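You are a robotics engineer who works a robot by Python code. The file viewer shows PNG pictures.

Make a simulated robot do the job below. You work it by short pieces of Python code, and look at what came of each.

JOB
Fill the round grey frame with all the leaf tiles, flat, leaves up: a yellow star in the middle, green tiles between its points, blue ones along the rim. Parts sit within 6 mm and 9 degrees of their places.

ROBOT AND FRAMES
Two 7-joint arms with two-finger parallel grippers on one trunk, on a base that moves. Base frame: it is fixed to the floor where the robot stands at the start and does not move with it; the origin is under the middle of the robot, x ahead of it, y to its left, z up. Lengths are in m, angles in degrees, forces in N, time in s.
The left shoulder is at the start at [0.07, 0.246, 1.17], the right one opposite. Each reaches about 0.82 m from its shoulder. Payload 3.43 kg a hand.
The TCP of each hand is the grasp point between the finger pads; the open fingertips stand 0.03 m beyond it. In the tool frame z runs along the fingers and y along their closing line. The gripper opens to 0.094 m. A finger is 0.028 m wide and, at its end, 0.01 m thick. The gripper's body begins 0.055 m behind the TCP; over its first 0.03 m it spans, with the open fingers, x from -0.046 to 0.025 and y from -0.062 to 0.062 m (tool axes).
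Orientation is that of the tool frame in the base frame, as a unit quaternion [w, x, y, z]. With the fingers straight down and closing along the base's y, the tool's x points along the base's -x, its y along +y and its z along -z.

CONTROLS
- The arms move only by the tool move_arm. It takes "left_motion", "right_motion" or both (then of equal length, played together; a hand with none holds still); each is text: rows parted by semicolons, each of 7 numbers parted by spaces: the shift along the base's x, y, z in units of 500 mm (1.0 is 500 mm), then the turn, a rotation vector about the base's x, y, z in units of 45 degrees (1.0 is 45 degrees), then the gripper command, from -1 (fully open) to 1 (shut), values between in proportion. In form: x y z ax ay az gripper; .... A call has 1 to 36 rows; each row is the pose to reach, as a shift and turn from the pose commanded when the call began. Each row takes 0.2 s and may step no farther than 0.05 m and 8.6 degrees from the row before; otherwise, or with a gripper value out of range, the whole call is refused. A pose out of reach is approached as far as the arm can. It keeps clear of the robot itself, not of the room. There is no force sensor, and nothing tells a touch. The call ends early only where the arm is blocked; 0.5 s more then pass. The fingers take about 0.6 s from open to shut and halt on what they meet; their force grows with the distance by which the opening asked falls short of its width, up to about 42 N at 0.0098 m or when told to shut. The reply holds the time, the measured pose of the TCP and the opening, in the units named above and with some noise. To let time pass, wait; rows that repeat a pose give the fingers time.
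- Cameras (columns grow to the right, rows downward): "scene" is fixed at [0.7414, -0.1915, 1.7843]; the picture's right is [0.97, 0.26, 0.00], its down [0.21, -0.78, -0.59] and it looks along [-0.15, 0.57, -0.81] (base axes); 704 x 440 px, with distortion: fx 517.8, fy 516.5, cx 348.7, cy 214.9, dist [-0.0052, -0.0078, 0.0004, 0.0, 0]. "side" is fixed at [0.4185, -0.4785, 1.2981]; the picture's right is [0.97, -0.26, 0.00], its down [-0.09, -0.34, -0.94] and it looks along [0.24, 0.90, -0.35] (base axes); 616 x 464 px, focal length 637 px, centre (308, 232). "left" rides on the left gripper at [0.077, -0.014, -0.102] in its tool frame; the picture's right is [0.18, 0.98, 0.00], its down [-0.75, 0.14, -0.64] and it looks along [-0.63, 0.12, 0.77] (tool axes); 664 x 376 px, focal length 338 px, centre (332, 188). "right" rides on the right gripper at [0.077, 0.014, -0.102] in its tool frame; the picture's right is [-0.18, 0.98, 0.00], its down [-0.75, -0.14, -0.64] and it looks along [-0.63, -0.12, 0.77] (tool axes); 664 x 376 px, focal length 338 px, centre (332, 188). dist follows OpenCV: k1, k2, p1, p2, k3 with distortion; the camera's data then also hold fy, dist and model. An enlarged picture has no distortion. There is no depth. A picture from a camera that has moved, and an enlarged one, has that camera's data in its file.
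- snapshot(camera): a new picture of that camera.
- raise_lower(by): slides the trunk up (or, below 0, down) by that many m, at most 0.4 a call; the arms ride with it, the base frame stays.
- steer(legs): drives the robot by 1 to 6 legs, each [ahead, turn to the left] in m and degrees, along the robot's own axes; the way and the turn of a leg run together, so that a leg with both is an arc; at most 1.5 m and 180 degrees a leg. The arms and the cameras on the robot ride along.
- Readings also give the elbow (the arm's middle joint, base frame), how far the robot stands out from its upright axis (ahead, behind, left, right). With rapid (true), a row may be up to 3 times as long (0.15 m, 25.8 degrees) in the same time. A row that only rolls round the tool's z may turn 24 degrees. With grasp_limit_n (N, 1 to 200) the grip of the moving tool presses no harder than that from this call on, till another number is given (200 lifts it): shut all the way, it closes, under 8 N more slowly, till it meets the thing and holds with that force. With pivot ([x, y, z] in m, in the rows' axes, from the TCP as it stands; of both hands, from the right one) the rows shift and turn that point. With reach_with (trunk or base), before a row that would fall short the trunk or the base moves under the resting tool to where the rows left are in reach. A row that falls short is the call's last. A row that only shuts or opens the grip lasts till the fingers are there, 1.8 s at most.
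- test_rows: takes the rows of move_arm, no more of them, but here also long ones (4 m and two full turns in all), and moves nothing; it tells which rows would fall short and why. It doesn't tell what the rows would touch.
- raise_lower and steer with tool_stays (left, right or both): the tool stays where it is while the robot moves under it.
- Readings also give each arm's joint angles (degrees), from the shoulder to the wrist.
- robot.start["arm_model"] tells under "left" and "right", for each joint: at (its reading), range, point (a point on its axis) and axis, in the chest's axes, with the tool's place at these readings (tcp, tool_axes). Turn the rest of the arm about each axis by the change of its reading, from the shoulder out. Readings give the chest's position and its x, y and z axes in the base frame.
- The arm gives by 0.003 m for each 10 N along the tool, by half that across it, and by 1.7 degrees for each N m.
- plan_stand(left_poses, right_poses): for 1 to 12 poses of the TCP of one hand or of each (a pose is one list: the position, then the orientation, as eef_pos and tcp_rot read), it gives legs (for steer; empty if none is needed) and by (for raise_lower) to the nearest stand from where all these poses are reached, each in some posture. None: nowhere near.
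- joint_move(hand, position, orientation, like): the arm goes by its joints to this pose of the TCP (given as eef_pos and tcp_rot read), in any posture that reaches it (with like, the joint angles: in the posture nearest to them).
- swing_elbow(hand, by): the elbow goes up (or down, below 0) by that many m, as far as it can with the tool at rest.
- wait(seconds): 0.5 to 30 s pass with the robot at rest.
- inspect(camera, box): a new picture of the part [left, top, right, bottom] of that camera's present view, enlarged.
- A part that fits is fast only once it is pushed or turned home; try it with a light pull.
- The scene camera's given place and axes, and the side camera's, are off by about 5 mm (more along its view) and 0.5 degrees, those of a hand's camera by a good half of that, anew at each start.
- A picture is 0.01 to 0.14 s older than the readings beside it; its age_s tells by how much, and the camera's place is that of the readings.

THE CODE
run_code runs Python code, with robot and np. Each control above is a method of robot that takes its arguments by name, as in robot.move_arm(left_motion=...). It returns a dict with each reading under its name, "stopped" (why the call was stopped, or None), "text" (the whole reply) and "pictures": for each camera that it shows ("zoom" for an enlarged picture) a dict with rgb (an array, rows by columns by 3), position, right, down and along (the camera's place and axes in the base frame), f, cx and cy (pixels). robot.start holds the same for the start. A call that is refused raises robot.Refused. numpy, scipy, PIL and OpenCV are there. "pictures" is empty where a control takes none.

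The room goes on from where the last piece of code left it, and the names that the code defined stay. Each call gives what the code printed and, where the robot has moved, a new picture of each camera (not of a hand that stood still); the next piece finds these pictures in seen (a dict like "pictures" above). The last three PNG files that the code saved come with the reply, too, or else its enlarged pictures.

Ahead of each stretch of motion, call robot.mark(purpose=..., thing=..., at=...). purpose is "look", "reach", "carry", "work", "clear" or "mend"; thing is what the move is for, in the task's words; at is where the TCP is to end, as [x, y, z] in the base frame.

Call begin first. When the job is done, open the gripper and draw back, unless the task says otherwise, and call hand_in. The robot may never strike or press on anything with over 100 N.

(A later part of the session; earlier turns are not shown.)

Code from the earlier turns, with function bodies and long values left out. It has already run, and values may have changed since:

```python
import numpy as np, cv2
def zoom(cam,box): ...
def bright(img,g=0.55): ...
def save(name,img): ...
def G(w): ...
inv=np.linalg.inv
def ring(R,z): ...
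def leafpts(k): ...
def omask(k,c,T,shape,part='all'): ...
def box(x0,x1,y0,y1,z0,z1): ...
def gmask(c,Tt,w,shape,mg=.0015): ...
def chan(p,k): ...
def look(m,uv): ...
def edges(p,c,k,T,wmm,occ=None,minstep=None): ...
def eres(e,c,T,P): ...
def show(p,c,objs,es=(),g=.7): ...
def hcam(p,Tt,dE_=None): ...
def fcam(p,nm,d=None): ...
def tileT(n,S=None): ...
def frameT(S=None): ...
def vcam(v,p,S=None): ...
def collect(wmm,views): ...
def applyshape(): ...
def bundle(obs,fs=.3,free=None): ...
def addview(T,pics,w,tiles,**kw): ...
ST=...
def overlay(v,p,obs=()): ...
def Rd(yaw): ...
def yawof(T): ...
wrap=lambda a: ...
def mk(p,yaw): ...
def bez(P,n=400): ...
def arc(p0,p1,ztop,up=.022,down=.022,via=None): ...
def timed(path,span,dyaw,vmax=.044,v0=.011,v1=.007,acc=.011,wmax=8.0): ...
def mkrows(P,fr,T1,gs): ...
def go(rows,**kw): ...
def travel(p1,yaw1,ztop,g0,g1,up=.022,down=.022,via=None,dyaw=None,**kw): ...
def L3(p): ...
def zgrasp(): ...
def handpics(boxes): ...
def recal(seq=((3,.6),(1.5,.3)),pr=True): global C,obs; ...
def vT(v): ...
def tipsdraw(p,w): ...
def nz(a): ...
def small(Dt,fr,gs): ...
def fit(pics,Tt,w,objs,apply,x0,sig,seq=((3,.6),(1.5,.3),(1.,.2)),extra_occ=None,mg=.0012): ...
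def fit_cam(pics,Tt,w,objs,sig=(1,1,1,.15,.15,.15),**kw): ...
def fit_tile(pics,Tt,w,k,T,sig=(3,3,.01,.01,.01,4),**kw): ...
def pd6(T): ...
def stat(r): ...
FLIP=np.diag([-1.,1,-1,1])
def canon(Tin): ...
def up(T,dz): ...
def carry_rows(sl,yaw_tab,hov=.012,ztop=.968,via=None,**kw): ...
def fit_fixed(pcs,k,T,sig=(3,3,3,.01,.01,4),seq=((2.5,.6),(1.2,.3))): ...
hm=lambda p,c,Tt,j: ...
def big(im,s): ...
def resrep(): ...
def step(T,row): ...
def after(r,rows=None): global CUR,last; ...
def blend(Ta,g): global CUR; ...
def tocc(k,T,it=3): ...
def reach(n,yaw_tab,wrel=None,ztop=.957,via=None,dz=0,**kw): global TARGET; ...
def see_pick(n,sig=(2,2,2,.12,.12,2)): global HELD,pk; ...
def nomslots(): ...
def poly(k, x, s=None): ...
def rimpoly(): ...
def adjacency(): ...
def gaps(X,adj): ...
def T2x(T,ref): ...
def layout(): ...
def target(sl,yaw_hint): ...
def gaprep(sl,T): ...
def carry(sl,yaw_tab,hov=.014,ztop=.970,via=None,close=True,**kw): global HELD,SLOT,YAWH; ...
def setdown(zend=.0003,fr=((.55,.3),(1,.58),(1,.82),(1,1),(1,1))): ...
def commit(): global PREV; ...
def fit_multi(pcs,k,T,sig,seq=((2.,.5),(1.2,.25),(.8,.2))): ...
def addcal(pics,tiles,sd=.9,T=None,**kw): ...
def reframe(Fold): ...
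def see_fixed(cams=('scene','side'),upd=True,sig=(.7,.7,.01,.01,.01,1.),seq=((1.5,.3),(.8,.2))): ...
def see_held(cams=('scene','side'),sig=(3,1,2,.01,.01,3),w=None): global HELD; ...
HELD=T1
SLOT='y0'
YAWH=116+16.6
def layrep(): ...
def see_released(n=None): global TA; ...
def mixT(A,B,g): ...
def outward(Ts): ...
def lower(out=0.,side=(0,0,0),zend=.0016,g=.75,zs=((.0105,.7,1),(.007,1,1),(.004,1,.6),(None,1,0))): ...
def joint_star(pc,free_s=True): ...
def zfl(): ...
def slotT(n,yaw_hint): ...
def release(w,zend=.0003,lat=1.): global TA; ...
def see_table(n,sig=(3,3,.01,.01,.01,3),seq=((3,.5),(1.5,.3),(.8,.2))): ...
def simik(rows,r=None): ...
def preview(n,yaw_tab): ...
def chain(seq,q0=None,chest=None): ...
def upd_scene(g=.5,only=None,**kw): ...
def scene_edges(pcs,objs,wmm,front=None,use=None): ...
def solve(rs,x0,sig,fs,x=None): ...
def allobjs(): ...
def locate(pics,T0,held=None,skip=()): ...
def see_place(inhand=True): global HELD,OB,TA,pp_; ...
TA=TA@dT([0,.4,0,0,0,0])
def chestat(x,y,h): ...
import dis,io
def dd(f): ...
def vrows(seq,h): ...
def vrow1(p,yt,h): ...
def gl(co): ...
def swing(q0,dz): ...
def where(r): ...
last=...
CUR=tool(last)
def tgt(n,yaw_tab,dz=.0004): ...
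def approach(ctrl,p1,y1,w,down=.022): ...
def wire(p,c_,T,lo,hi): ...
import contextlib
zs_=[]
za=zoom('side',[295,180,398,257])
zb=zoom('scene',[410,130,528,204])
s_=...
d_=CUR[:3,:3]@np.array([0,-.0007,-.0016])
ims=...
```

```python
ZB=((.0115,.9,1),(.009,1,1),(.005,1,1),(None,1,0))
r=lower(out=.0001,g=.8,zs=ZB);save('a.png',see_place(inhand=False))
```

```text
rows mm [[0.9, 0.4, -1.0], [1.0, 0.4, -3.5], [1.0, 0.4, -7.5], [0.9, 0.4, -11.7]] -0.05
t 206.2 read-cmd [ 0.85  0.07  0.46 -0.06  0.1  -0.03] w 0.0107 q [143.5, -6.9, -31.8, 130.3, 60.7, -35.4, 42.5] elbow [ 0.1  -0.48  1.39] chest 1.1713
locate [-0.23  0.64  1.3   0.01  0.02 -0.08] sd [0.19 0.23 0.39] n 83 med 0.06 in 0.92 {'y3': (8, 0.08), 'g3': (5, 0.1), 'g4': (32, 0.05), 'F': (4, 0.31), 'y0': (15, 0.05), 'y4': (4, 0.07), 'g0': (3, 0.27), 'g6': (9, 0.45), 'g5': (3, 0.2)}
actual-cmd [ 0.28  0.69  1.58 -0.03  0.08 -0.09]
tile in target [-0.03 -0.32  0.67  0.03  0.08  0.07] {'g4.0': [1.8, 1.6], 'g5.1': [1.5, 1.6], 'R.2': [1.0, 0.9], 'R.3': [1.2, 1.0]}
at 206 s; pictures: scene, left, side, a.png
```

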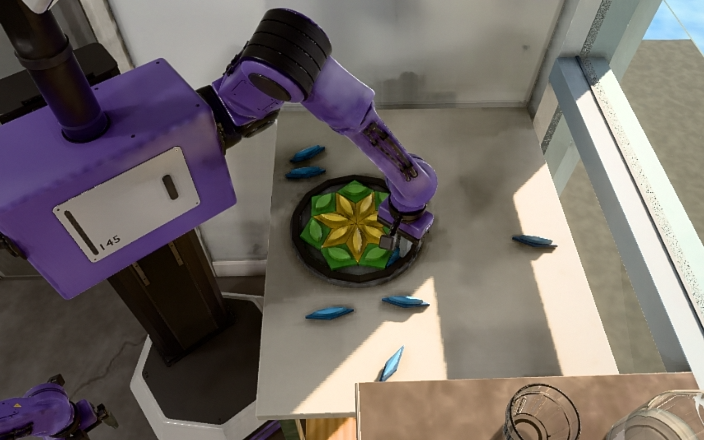

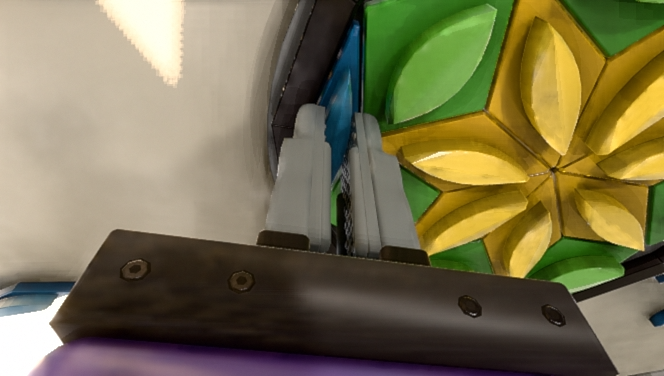

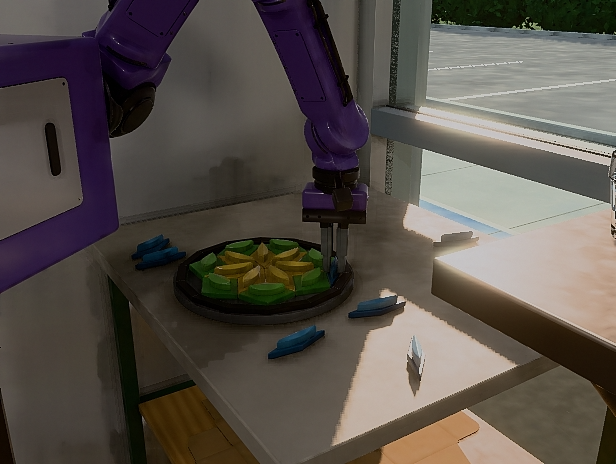

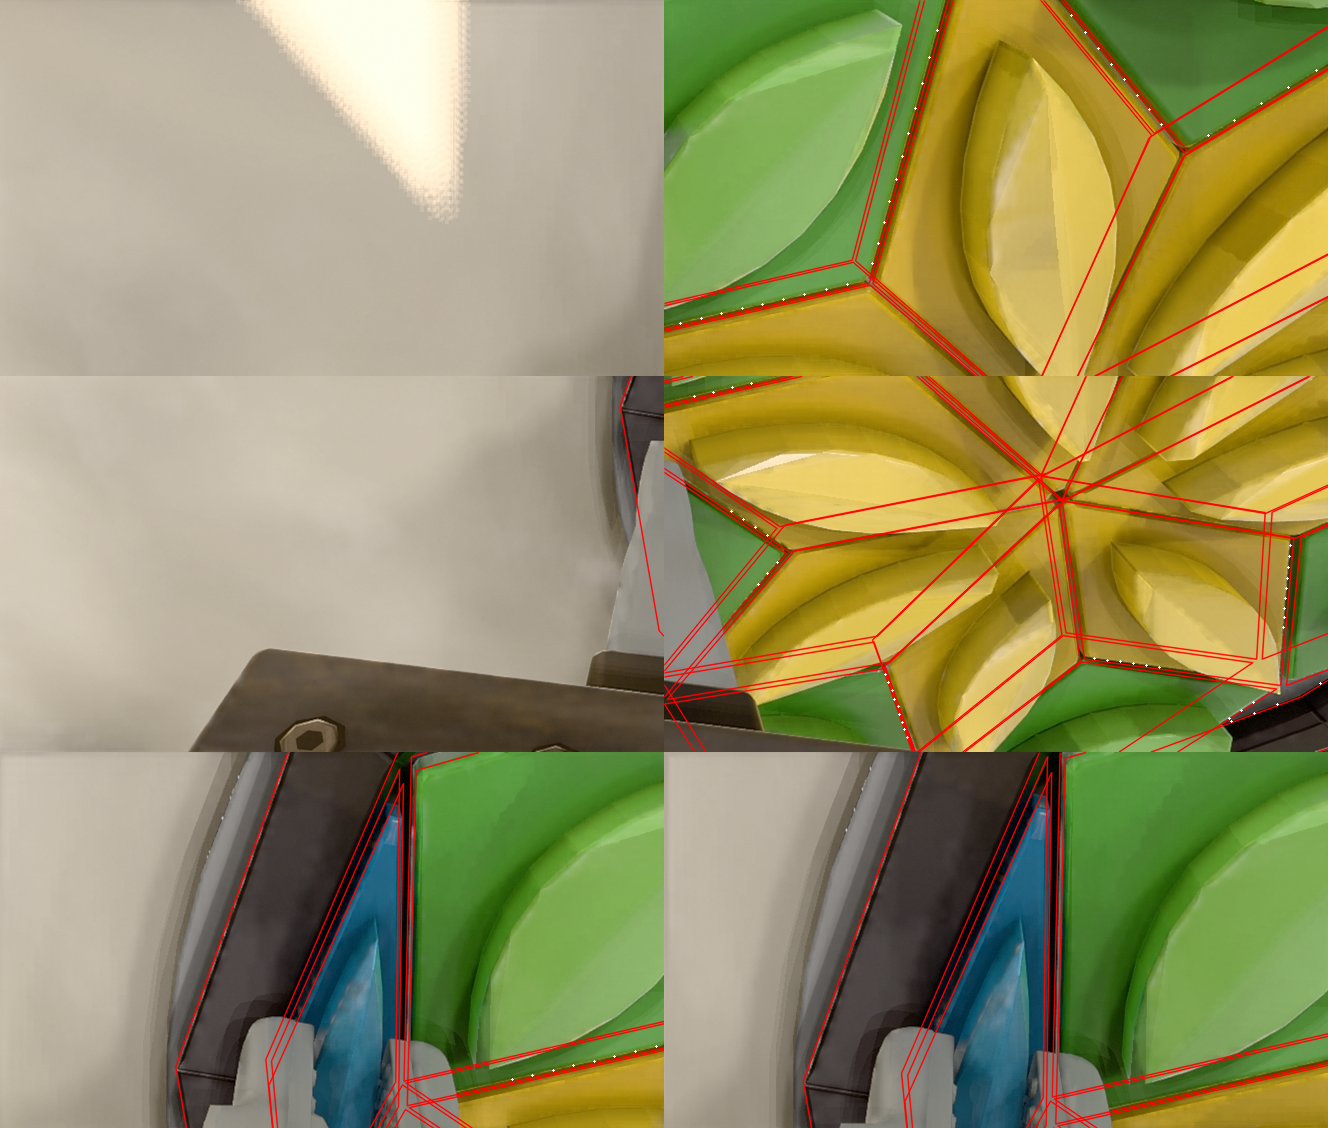

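```python
WB=.016
r=release(WB,zend=.0006,lat=0.);print(last['left_grip_width']);last['left_grip_width']=WB
r=reach('b4',-15,dz=.001);save('a.png',see_pick('b4'))
```

```text
t 206.7 read-cmd [ 0.94  0.04  0.56 -0.06  0.1  -0.03] w 0.0161 q [143.5, -7.0, -31.8, 130.3, 60.7, -35.3, 42.5] elbow [ 0.1  -0.48  1.39] chest 1.1712
0.0161
t 210.0 read-cmd [ 0.33 -0.21  1.31 -0.11 -0.23  0.21] w 0.0322 q [112.0, 31.9, -31.0, 51.3, 40.1, -70.1, 6.7] elbow [ 0.27 -0.4   1.23] chest 1.1726
b4 in tool [-1.29 -0.4  42.13 -0.    0.   -0.06] sd [0.39 0.08 0.78] n 53 med 0.03 in 0.81
at 210 s; pictures: scene, left, side, a.png
```

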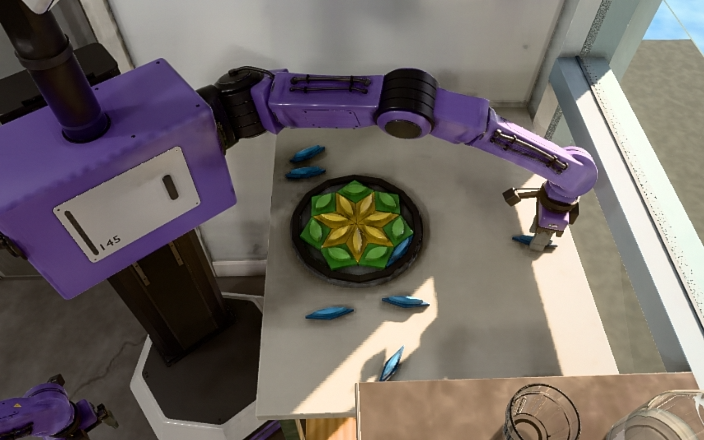

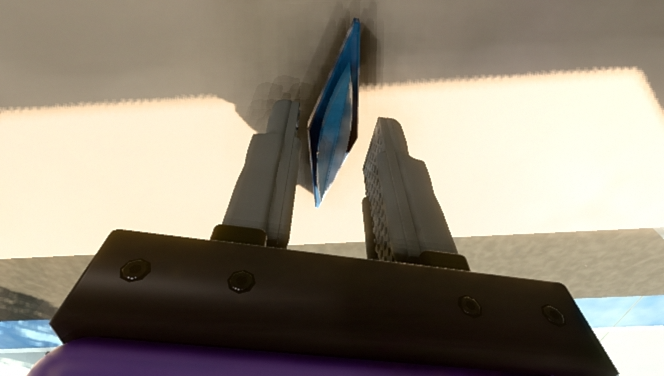

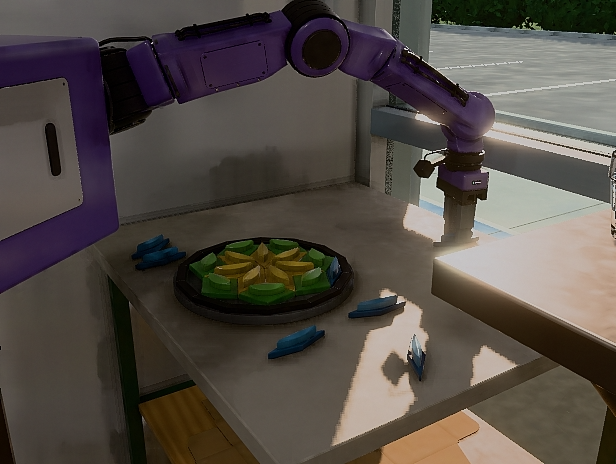

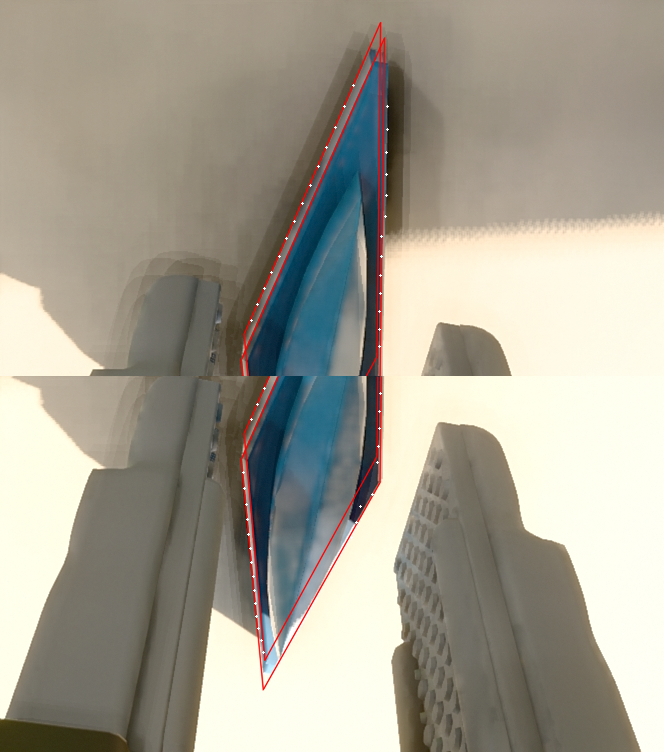

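```python
def refit_pick(n,z=40.2):
    global HELD
    T0=CUR@canon(inv(CUR)@tileT(n));Tl=inv(CUR)@T0;Tl[2,3]=z*1e-3;T0=CUR@Tl
    T1,x,sd,ob,rr=fit_tile(pk,CUR,last['left_grip_width'],n[0],T0,sig=(2,2,.15,.01,.01,2))
    HELD=inv(CUR)@T1;print(n,'in tool',pd6(HELD@FLIP),stat(rr))
    return np.vstack([show(p_,hcam(p_,CUR),[(n[0],T1)],[e for pp,j,e in ob if pp is p_]) for p_ in pk])
save('b.png',refit_pick('b4'))
r=carry('b3',0,out=.0002);save('a.png',see_place())
```

```text
b4 in tool [ 0.03 -0.44 40.21  0.    0.    0.07] n 53 med 0.07 in 0.74
t 211.7 read-cmd [-0.17 -0.33  1.11 -0.11 -0.23  0.21] w 0.0108 q [111.9, 31.9, -31.0, 51.1, 40.1, -70.3, 6.8] elbow [ 0.27 -0.4   1.23] chest 1.1726
t 215.2 read-cmd [-0.36 -0.35  0.22 -0.11 -0.02  0.11] w 0.0108 q [156.2, -10.3, -13.8, 141.3, 48.0, -26.2, 11.4] elbow [ 0.05 -0.45  1.42] chest 1.1715
in hand [ 2.77  0.11 40.22  0.   -0.   -0.03] shift [-2.74  0.31 -0.01 -0.   -0.    0.03] n 23 med 0.02 in 1.00
locate [0.27 0.15 0.7  0.03 0.03 0.03] sd [0.21 0.19 0.41] n 104 med 0.06 in 0.94 {'y2': (7, 0.17), 'g3': (31, 0.04), 'g2': (7, 0.02), 'F': (10, 0.27), 'y5': (3, 0.42), 'y6': (15, 0.03), 'y3': (4, 0.17), 'g0': (3, 0.18), 'g4': (4, 0.08), 'g6': (8, 0.2), 'g5': (12, 0.01)}
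actual-cmd [ 0.05 -0.06  0.83 -0.04  0.02  0.1 ]
tile in target [-2.81  0.09 13.16  0.04  0.02 -0.07] {'g3.0': [0.8, 0.9], 'g4.1': [2.0, 2.0], 'R.2': [1.1, 0.8], 'R.3': [2.5, 2.2]}
at 215 s; pictures: scene, left, side, b.png, a.png
```

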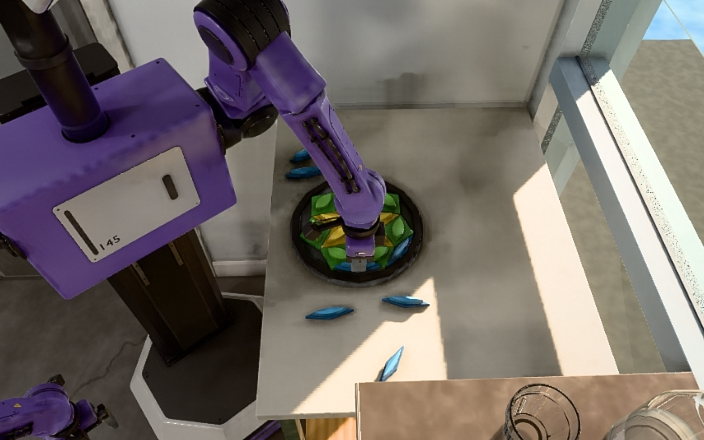

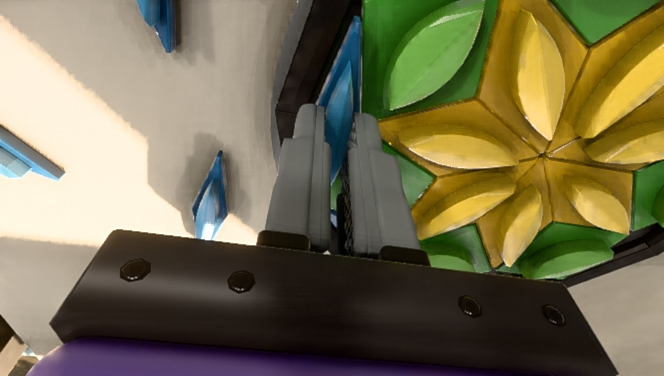

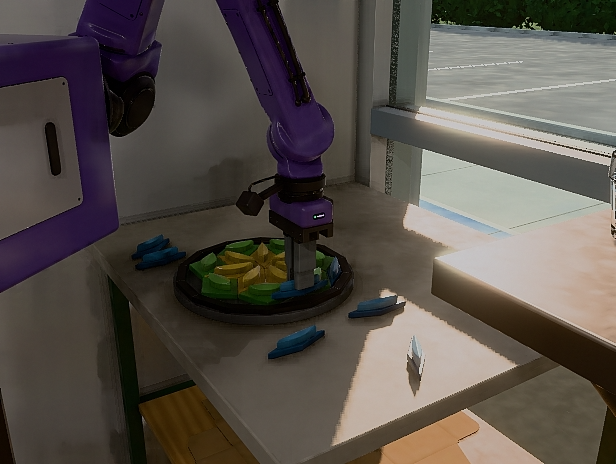

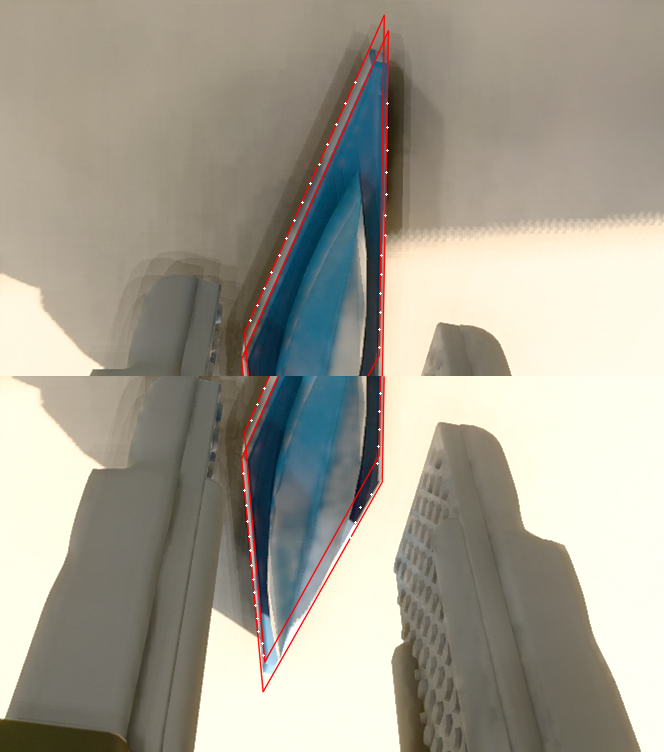

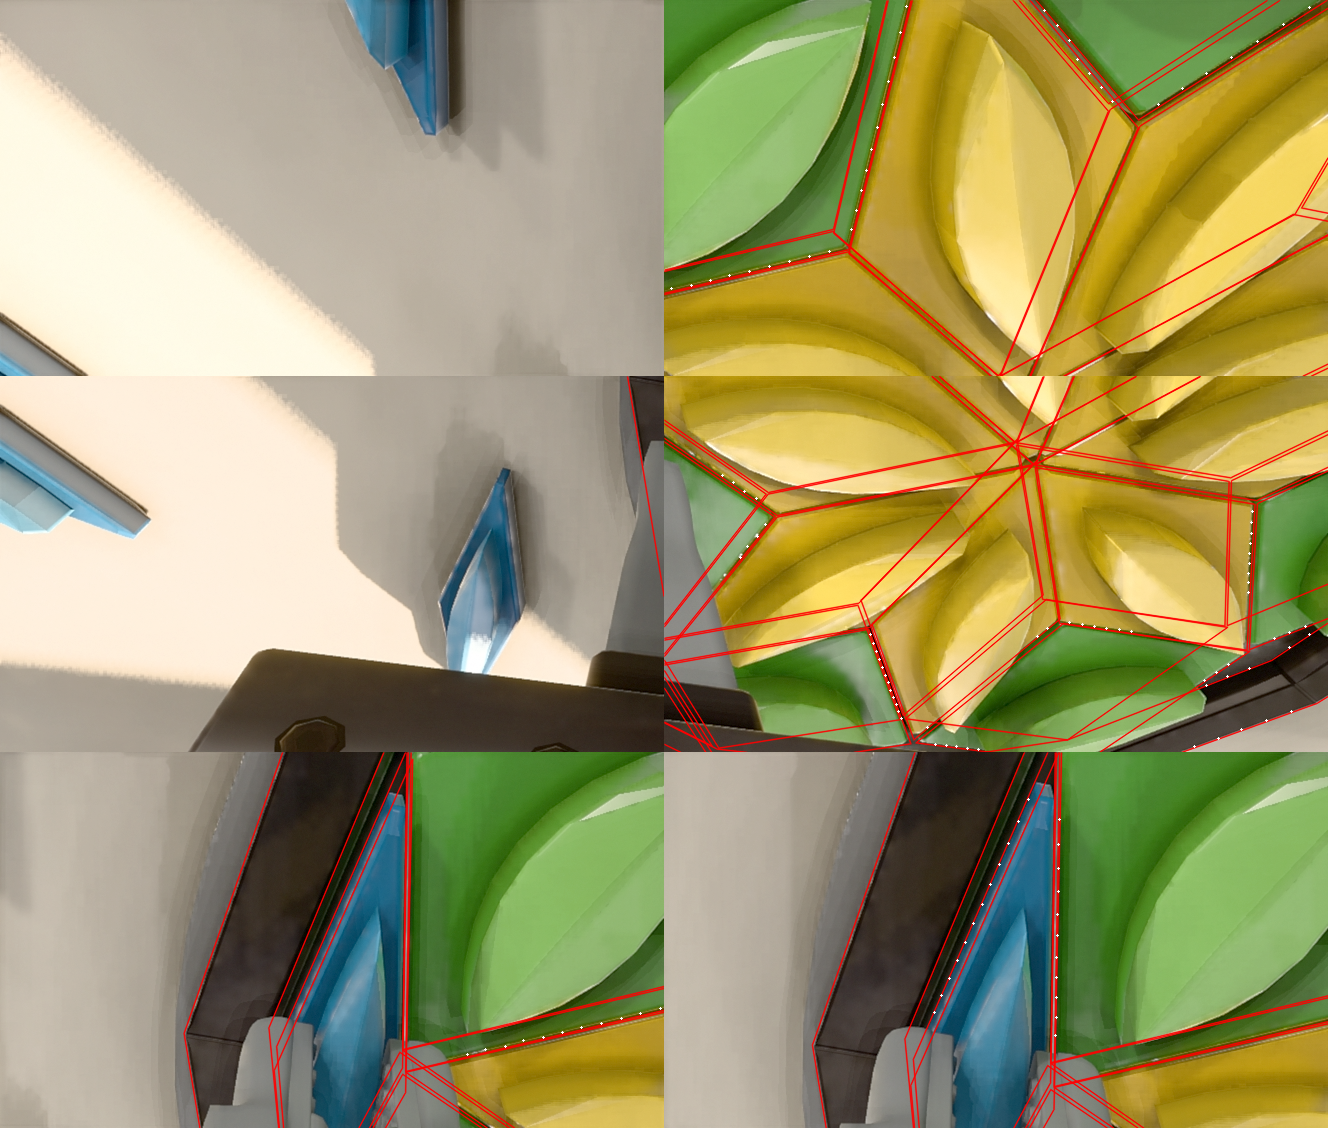

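```python
HELD[0,3]=.0003;HELD[1,3]=-.0002
print(pd6(inv(target(SLOT,YAWH))@TA@HELD),gaprep(SLOT,TA@HELD))
r=lower(out=.0001,g=.8,zs=ZB);save('a.png',see_place(inhand=False))
```

```text
[-0.34 -0.23 13.16  0.04  0.02 -0.07] {'g3.0': [1.6, 1.8], 'g4.1': [1.8, 1.8], 'R.2': [1.3, 1.0], 'R.3': [1.6, 1.3]}
rows mm [[0.3, 0.2, -1.7], [0.3, 0.2, -4.2], [0.3, 0.2, -8.2], [0.3, 0.3, -12.4]] 0.05
t 216.4 read-cmd [-0.13  0.12  0.56 -0.11 -0.02  0.16] w 0.0108 q [153.7, -8.2, -13.4, 140.8, 47.9, -22.9, 9.4] elbow [ 0.06 -0.46  1.41] chest 1.1715
locate [0.05 0.07 0.4  0.13 0.04 0.09] sd [0.18 0.2  0.38] n 81 med 0.04 in 1.00 {'y2': (8, 0.09), 'g3': (32, 0.03), 'g2': (5, 0.03), 'y6': (15, 0.05), 'y3': (4, 0.14), 'g4': (4, 0.05), 'g6': (3, 0.15), 'g5': (10, 0.02)}
actual-cmd [-0.03  0.14  0.74  0.06  0.03  0.18]
tile in target [ 0.06  0.12  0.9  -0.06  0.03 -0.11] {'g3.0': [1.3, 1.5], 'g4.1': [1.4, 1.3], 'R.2': [1.8, 1.5], 'R.3': [1.8, 1.5]}
at 216 s; pictures: scene, left, side, a.png
```

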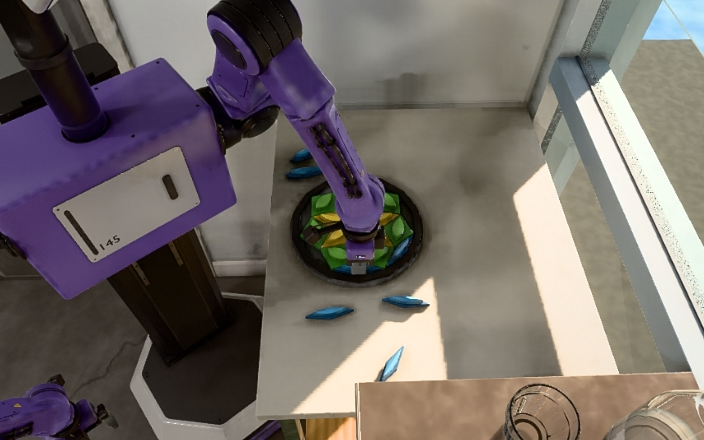

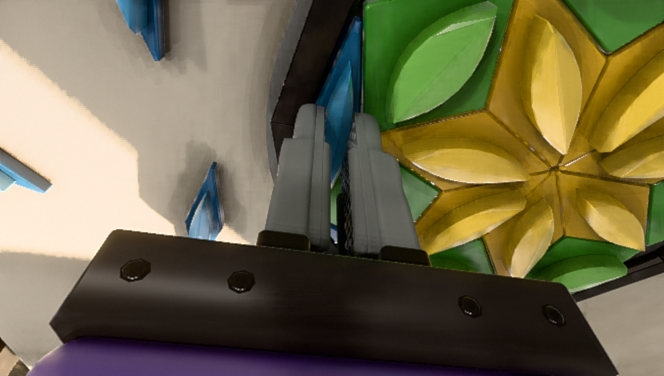

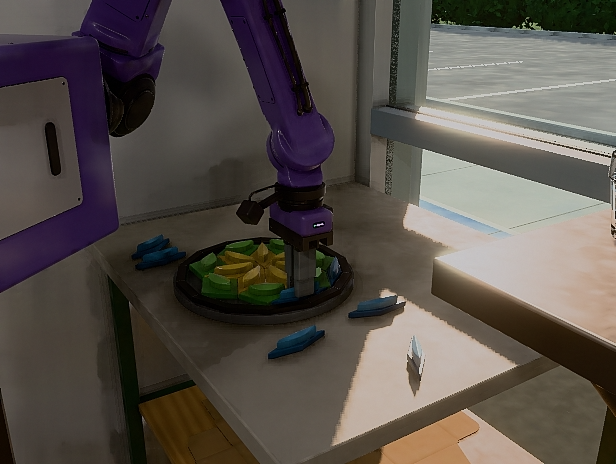

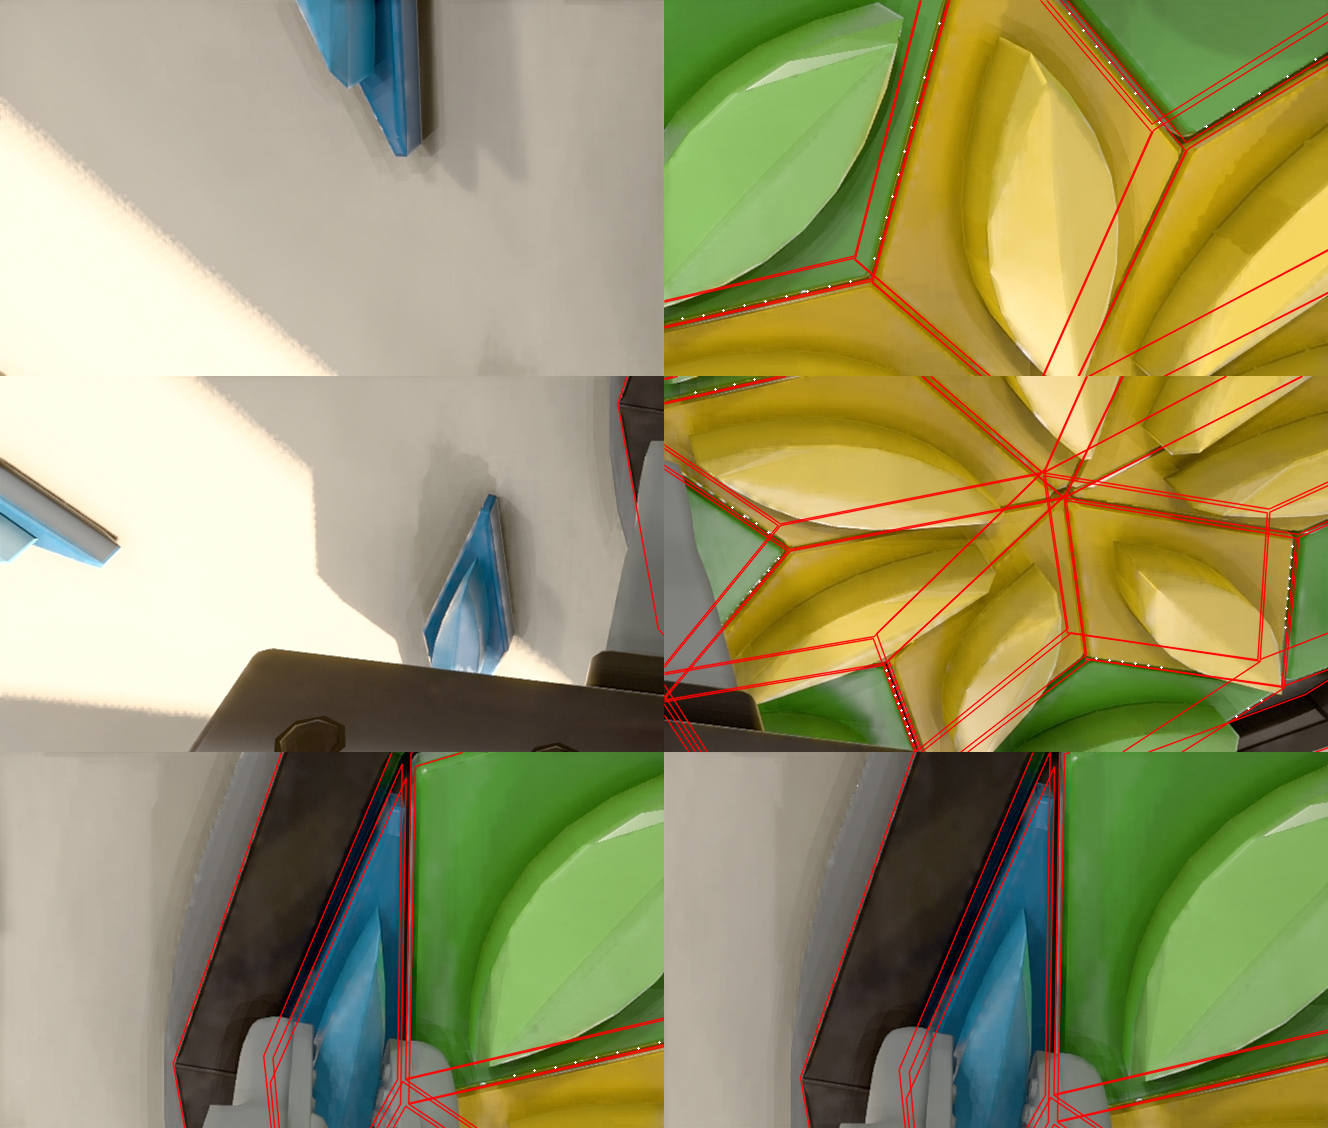

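```python
r=release(WB,zend=.0006,lat=0.);last['left_grip_width']=WB
r=reach('b5',-8,dz=.001);save('a.png',see_pick('b5'))
```

```text
t 217.0 read-cmd [ 0.03  0.28  0.26 -0.11 -0.02  0.16] w 0.0159 q [153.7, -8.2, -13.2, 140.9, 48.0, -22.7, 9.4] elbow [ 0.06 -0.46  1.42] chest 1.1715
t 219.3 read-cmd [-0.28 -0.7   0.11 -0.21 -0.25 -0.06] w 0.0319 q [139.3, -6.3, -17.4, 116.5, 42.2, -33.9, 13.7] elbow [ 0.11 -0.49  1.37] chest 1.1715
b5 in tool [-0.68  0.51 41.31  0.    0.    0.36] sd [0.4  0.09 0.96] n 53 med 0.07 in 0.87
at 219 s; pictures: scene, left, side, a.png
```

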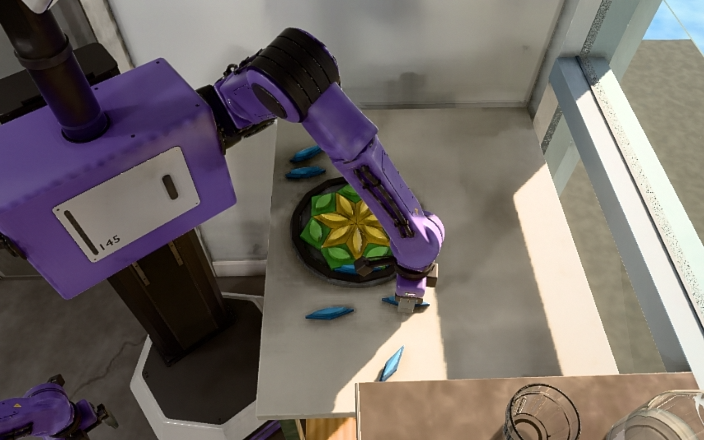

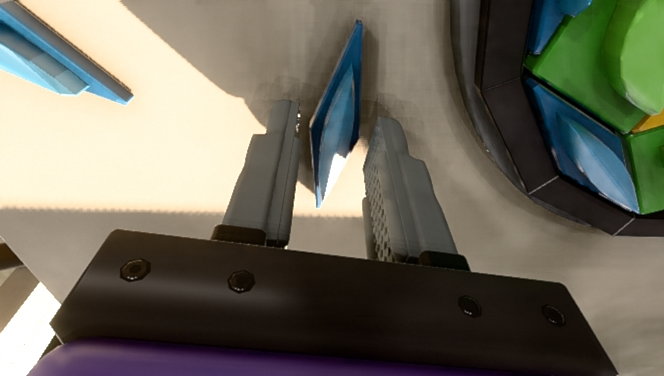

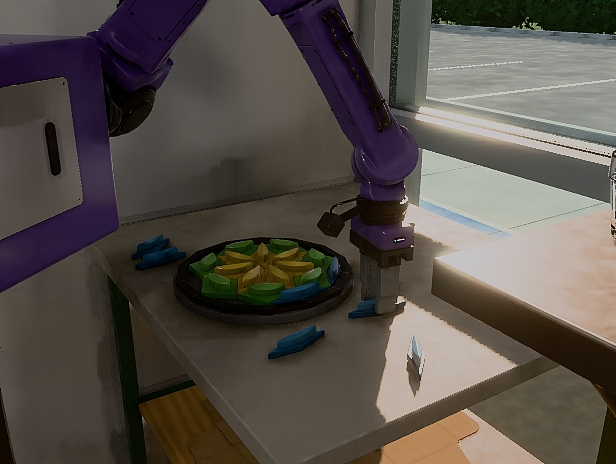

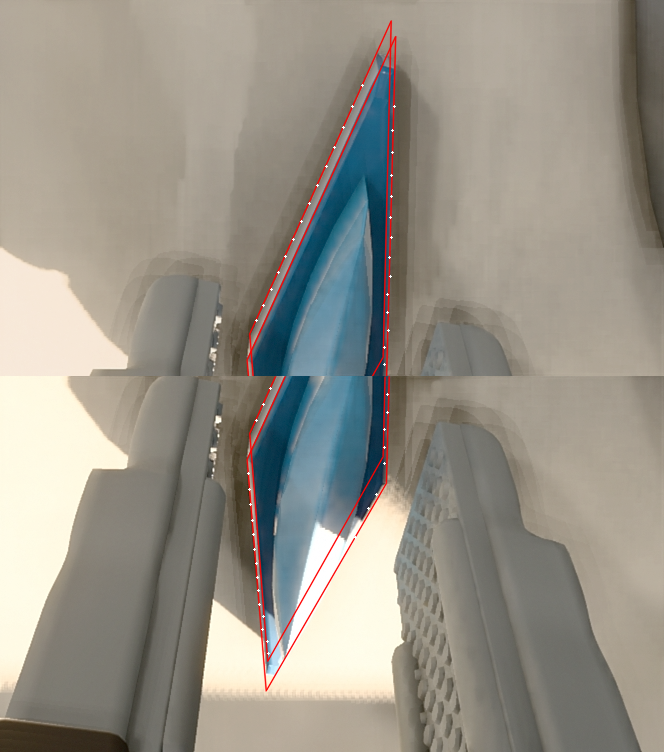

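```python
r=carry('b5',-77,out=.0002);save('a.png',see_place(inhand=False))
```

```text
t 221.1 read-cmd [-0.17 -0.79 -0.09 -0.21 -0.25 -0.06] w 0.0106 q [139.3, -6.3, -17.4, 116.5, 42.2, -33.9, 13.8] elbow [ 0.11 -0.49  1.37] chest 1.1715
t 224.4 read-cmd [-0.07 -0.46  0.13  0.04 -0.16 -0.1 ] w 0.0105 q [162.9, 19.1, -43.5, 132.0, 3.3, -26.1, -61.3] elbow [ 0.15 -0.33  1.42] chest 1.1712
locate [-0.28  0.07  0.74 -0.06  0.02 -0.13] sd [0.22 0.13 0.4 ] n 125 med 0.03 in 0.94 {'y5': (29, 0.02), 'y2': (10, 0.02), 'g6': (41, 0.02), 'y4': (3, 0.09), 'y3': (18, 0.23), 'g3': (4, 0.17), 'g4': (8, 0.1), 'g5': (12, 0.07)}
actual-cmd [-0.32 -0.2   0.81 -0.04 -0.07 -0.19]
tile in target [ 0.38  0.03 13.19  0.04 -0.07  0.19] {'g5.0': [1.5, 1.2], 'g6.1': [1.1, 1.7], 'R.2': [1.2, 1.1], 'R.3': [1.5, 1.5]}
at 224 s; pictures: scene, left, side, a.png
```

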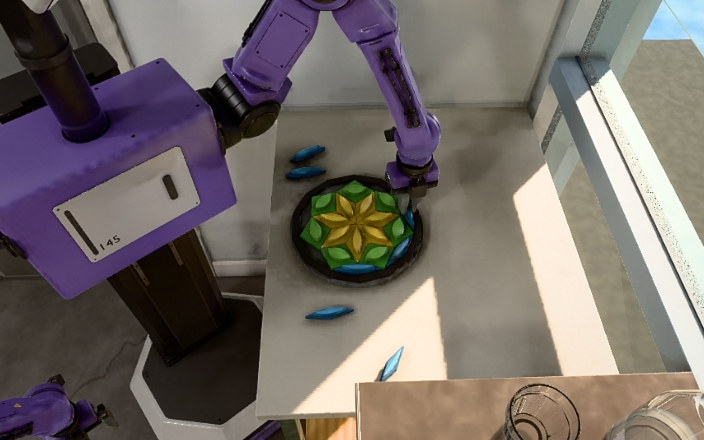

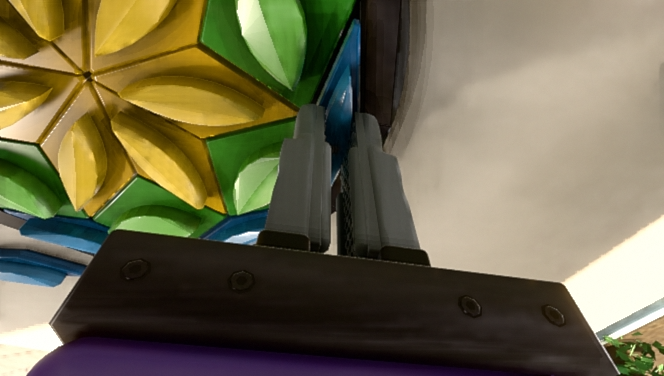

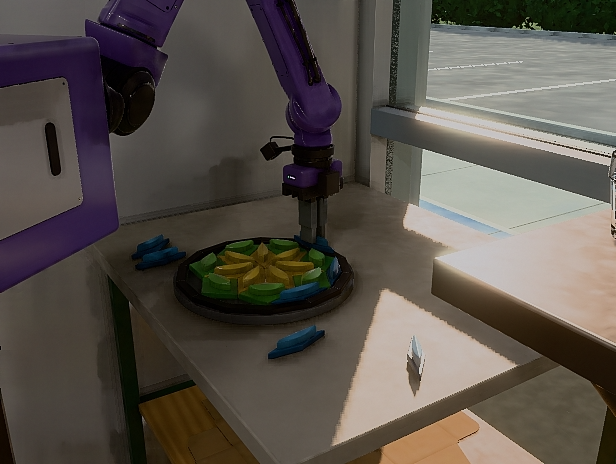

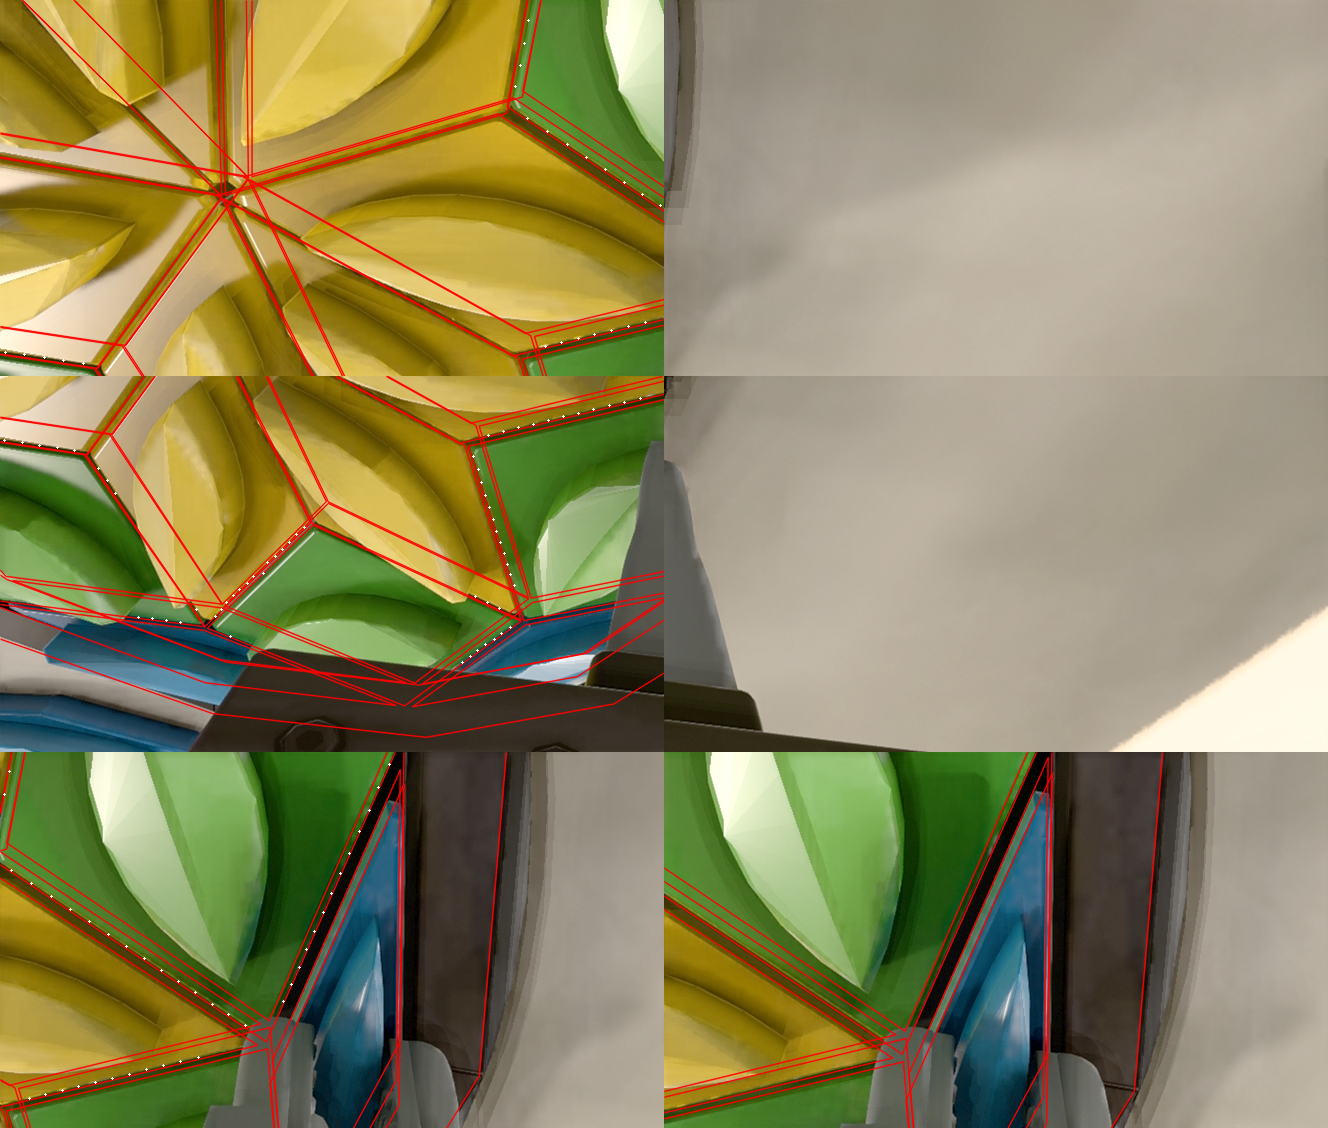

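```python
r=lower(out=.0001,g=.8,zs=ZB);save('a.png',see_place(inhand=False))
```

```text
rows mm [[-0.1, 0.3, -1.7], [-0.1, 0.3, -4.2], [-0.1, 0.3, -8.2], [-0.2, 0.2, -12.4]] -0.15
t 225.6 read-cmd [-0.17 -0.74  0.54  0.04 -0.16 -0.15] w 0.0105 q [161.0, 20.8, -43.0, 131.6, 2.6, -23.7, -61.8] elbow [ 0.16 -0.33  1.42] chest 1.1713
locate [-0.12  0.57  0.26 -0.03  0.02 -0.11] sd [0.26 0.16 0.45] n 85 med 0.04 in 0.84 {'y5': (24, 0.02), 'g6': (24, 0.02), 'y4': (3, 0.03), 'y3': (18, 0.61), 'g3': (4, 0.06), 'g5': (12, 0.03)}
actual-cmd [-0.23  0.13  0.58 -0.01 -0.07 -0.21]
tile in target [-0.02  0.27  1.03  0.01 -0.07  0.05] {'g5.0': [1.7, 1.5], 'g6.1': [1.4, 1.9], 'R.2': [1.1, 1.0], 'R.3': [1.1, 1.0]}
at 226 s; pictures: scene, left, side, a.png
```

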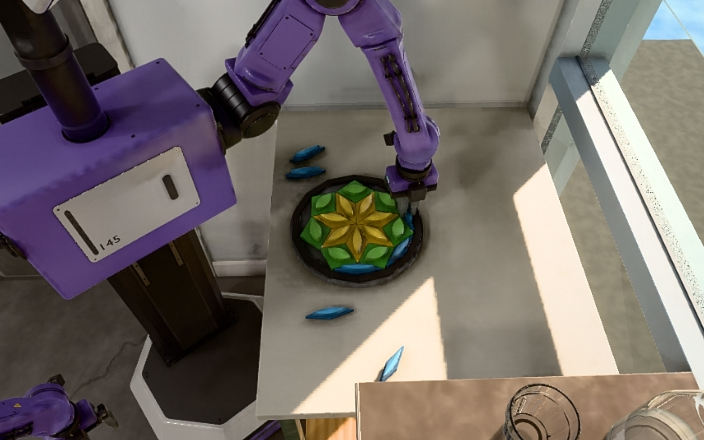

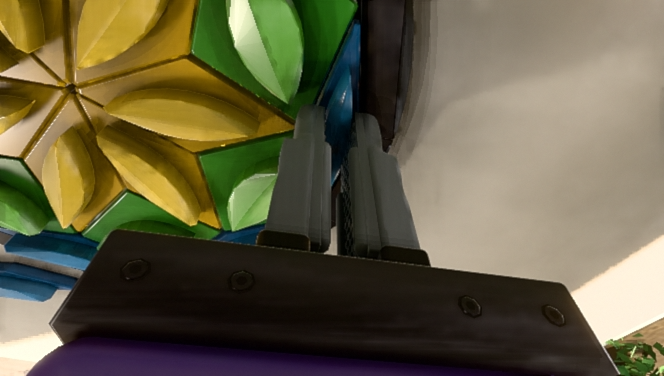

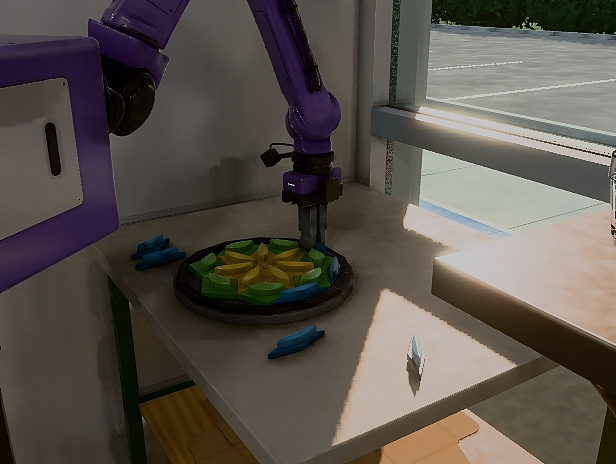

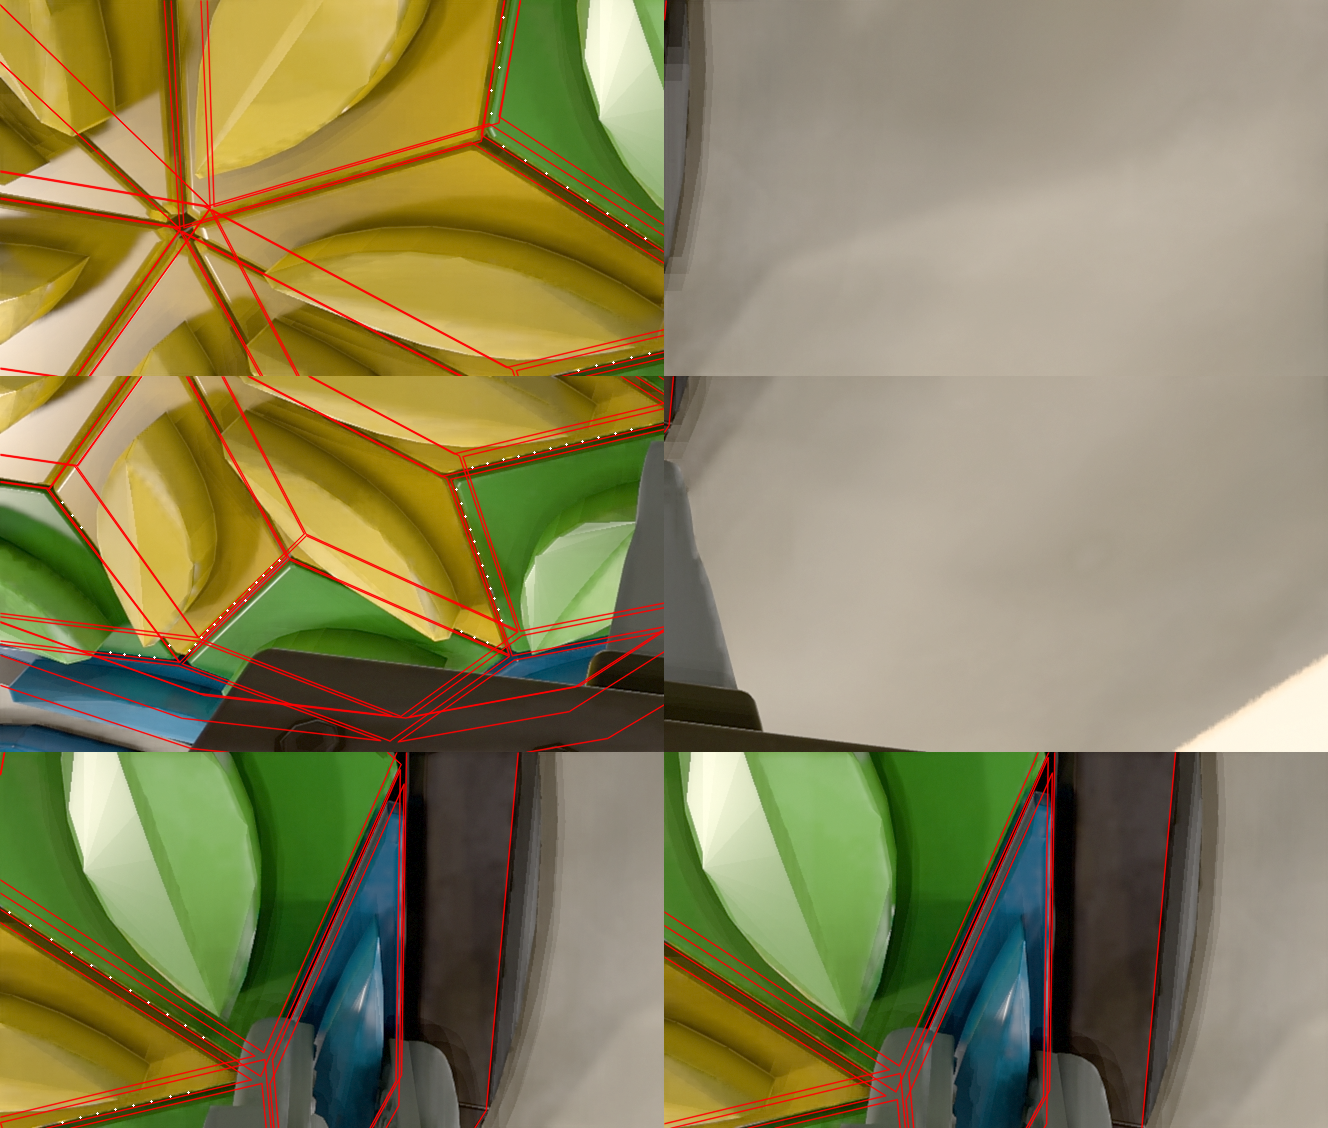

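```python
r=release(WB,zend=.0006,lat=0.);last['left_grip_width']=WB
preview('b7',-125)
r=reach('b7',-125,dz=.001);save('a.png',see_pick('b7'))
```

```text
t 226.2 read-cmd [-0.12 -0.83  0.94  0.04 -0.16 -0.15] w 0.0158 q [161.0, 20.9, -43.0, 131.6, 2.5, -23.6, -61.9] elbow [ 0.16 -0.32  1.41] chest 1.1713
b7 [134.  -5.  -0. 100.  17. -40. -63.] elbow end [ 0.12 -0.51  1.35] max y -0.336 every row is in reach
t 229.3 read-cmd [-1.38 -1.48  0.71  0.12  0.23  0.01] w 0.032 q [133.9, -0.2, 3.7, 99.4, 5.9, -40.4, -55.3] elbow [ 0.13 -0.5   1.35] chest 1.1714
b7 in tool [-0.72  0.82 41.59  0.    0.    0.09] sd [0.4  0.08 1.03] n 55 med 0.06 in 0.85
at 229 s; pictures: scene, left, side, a.png
```

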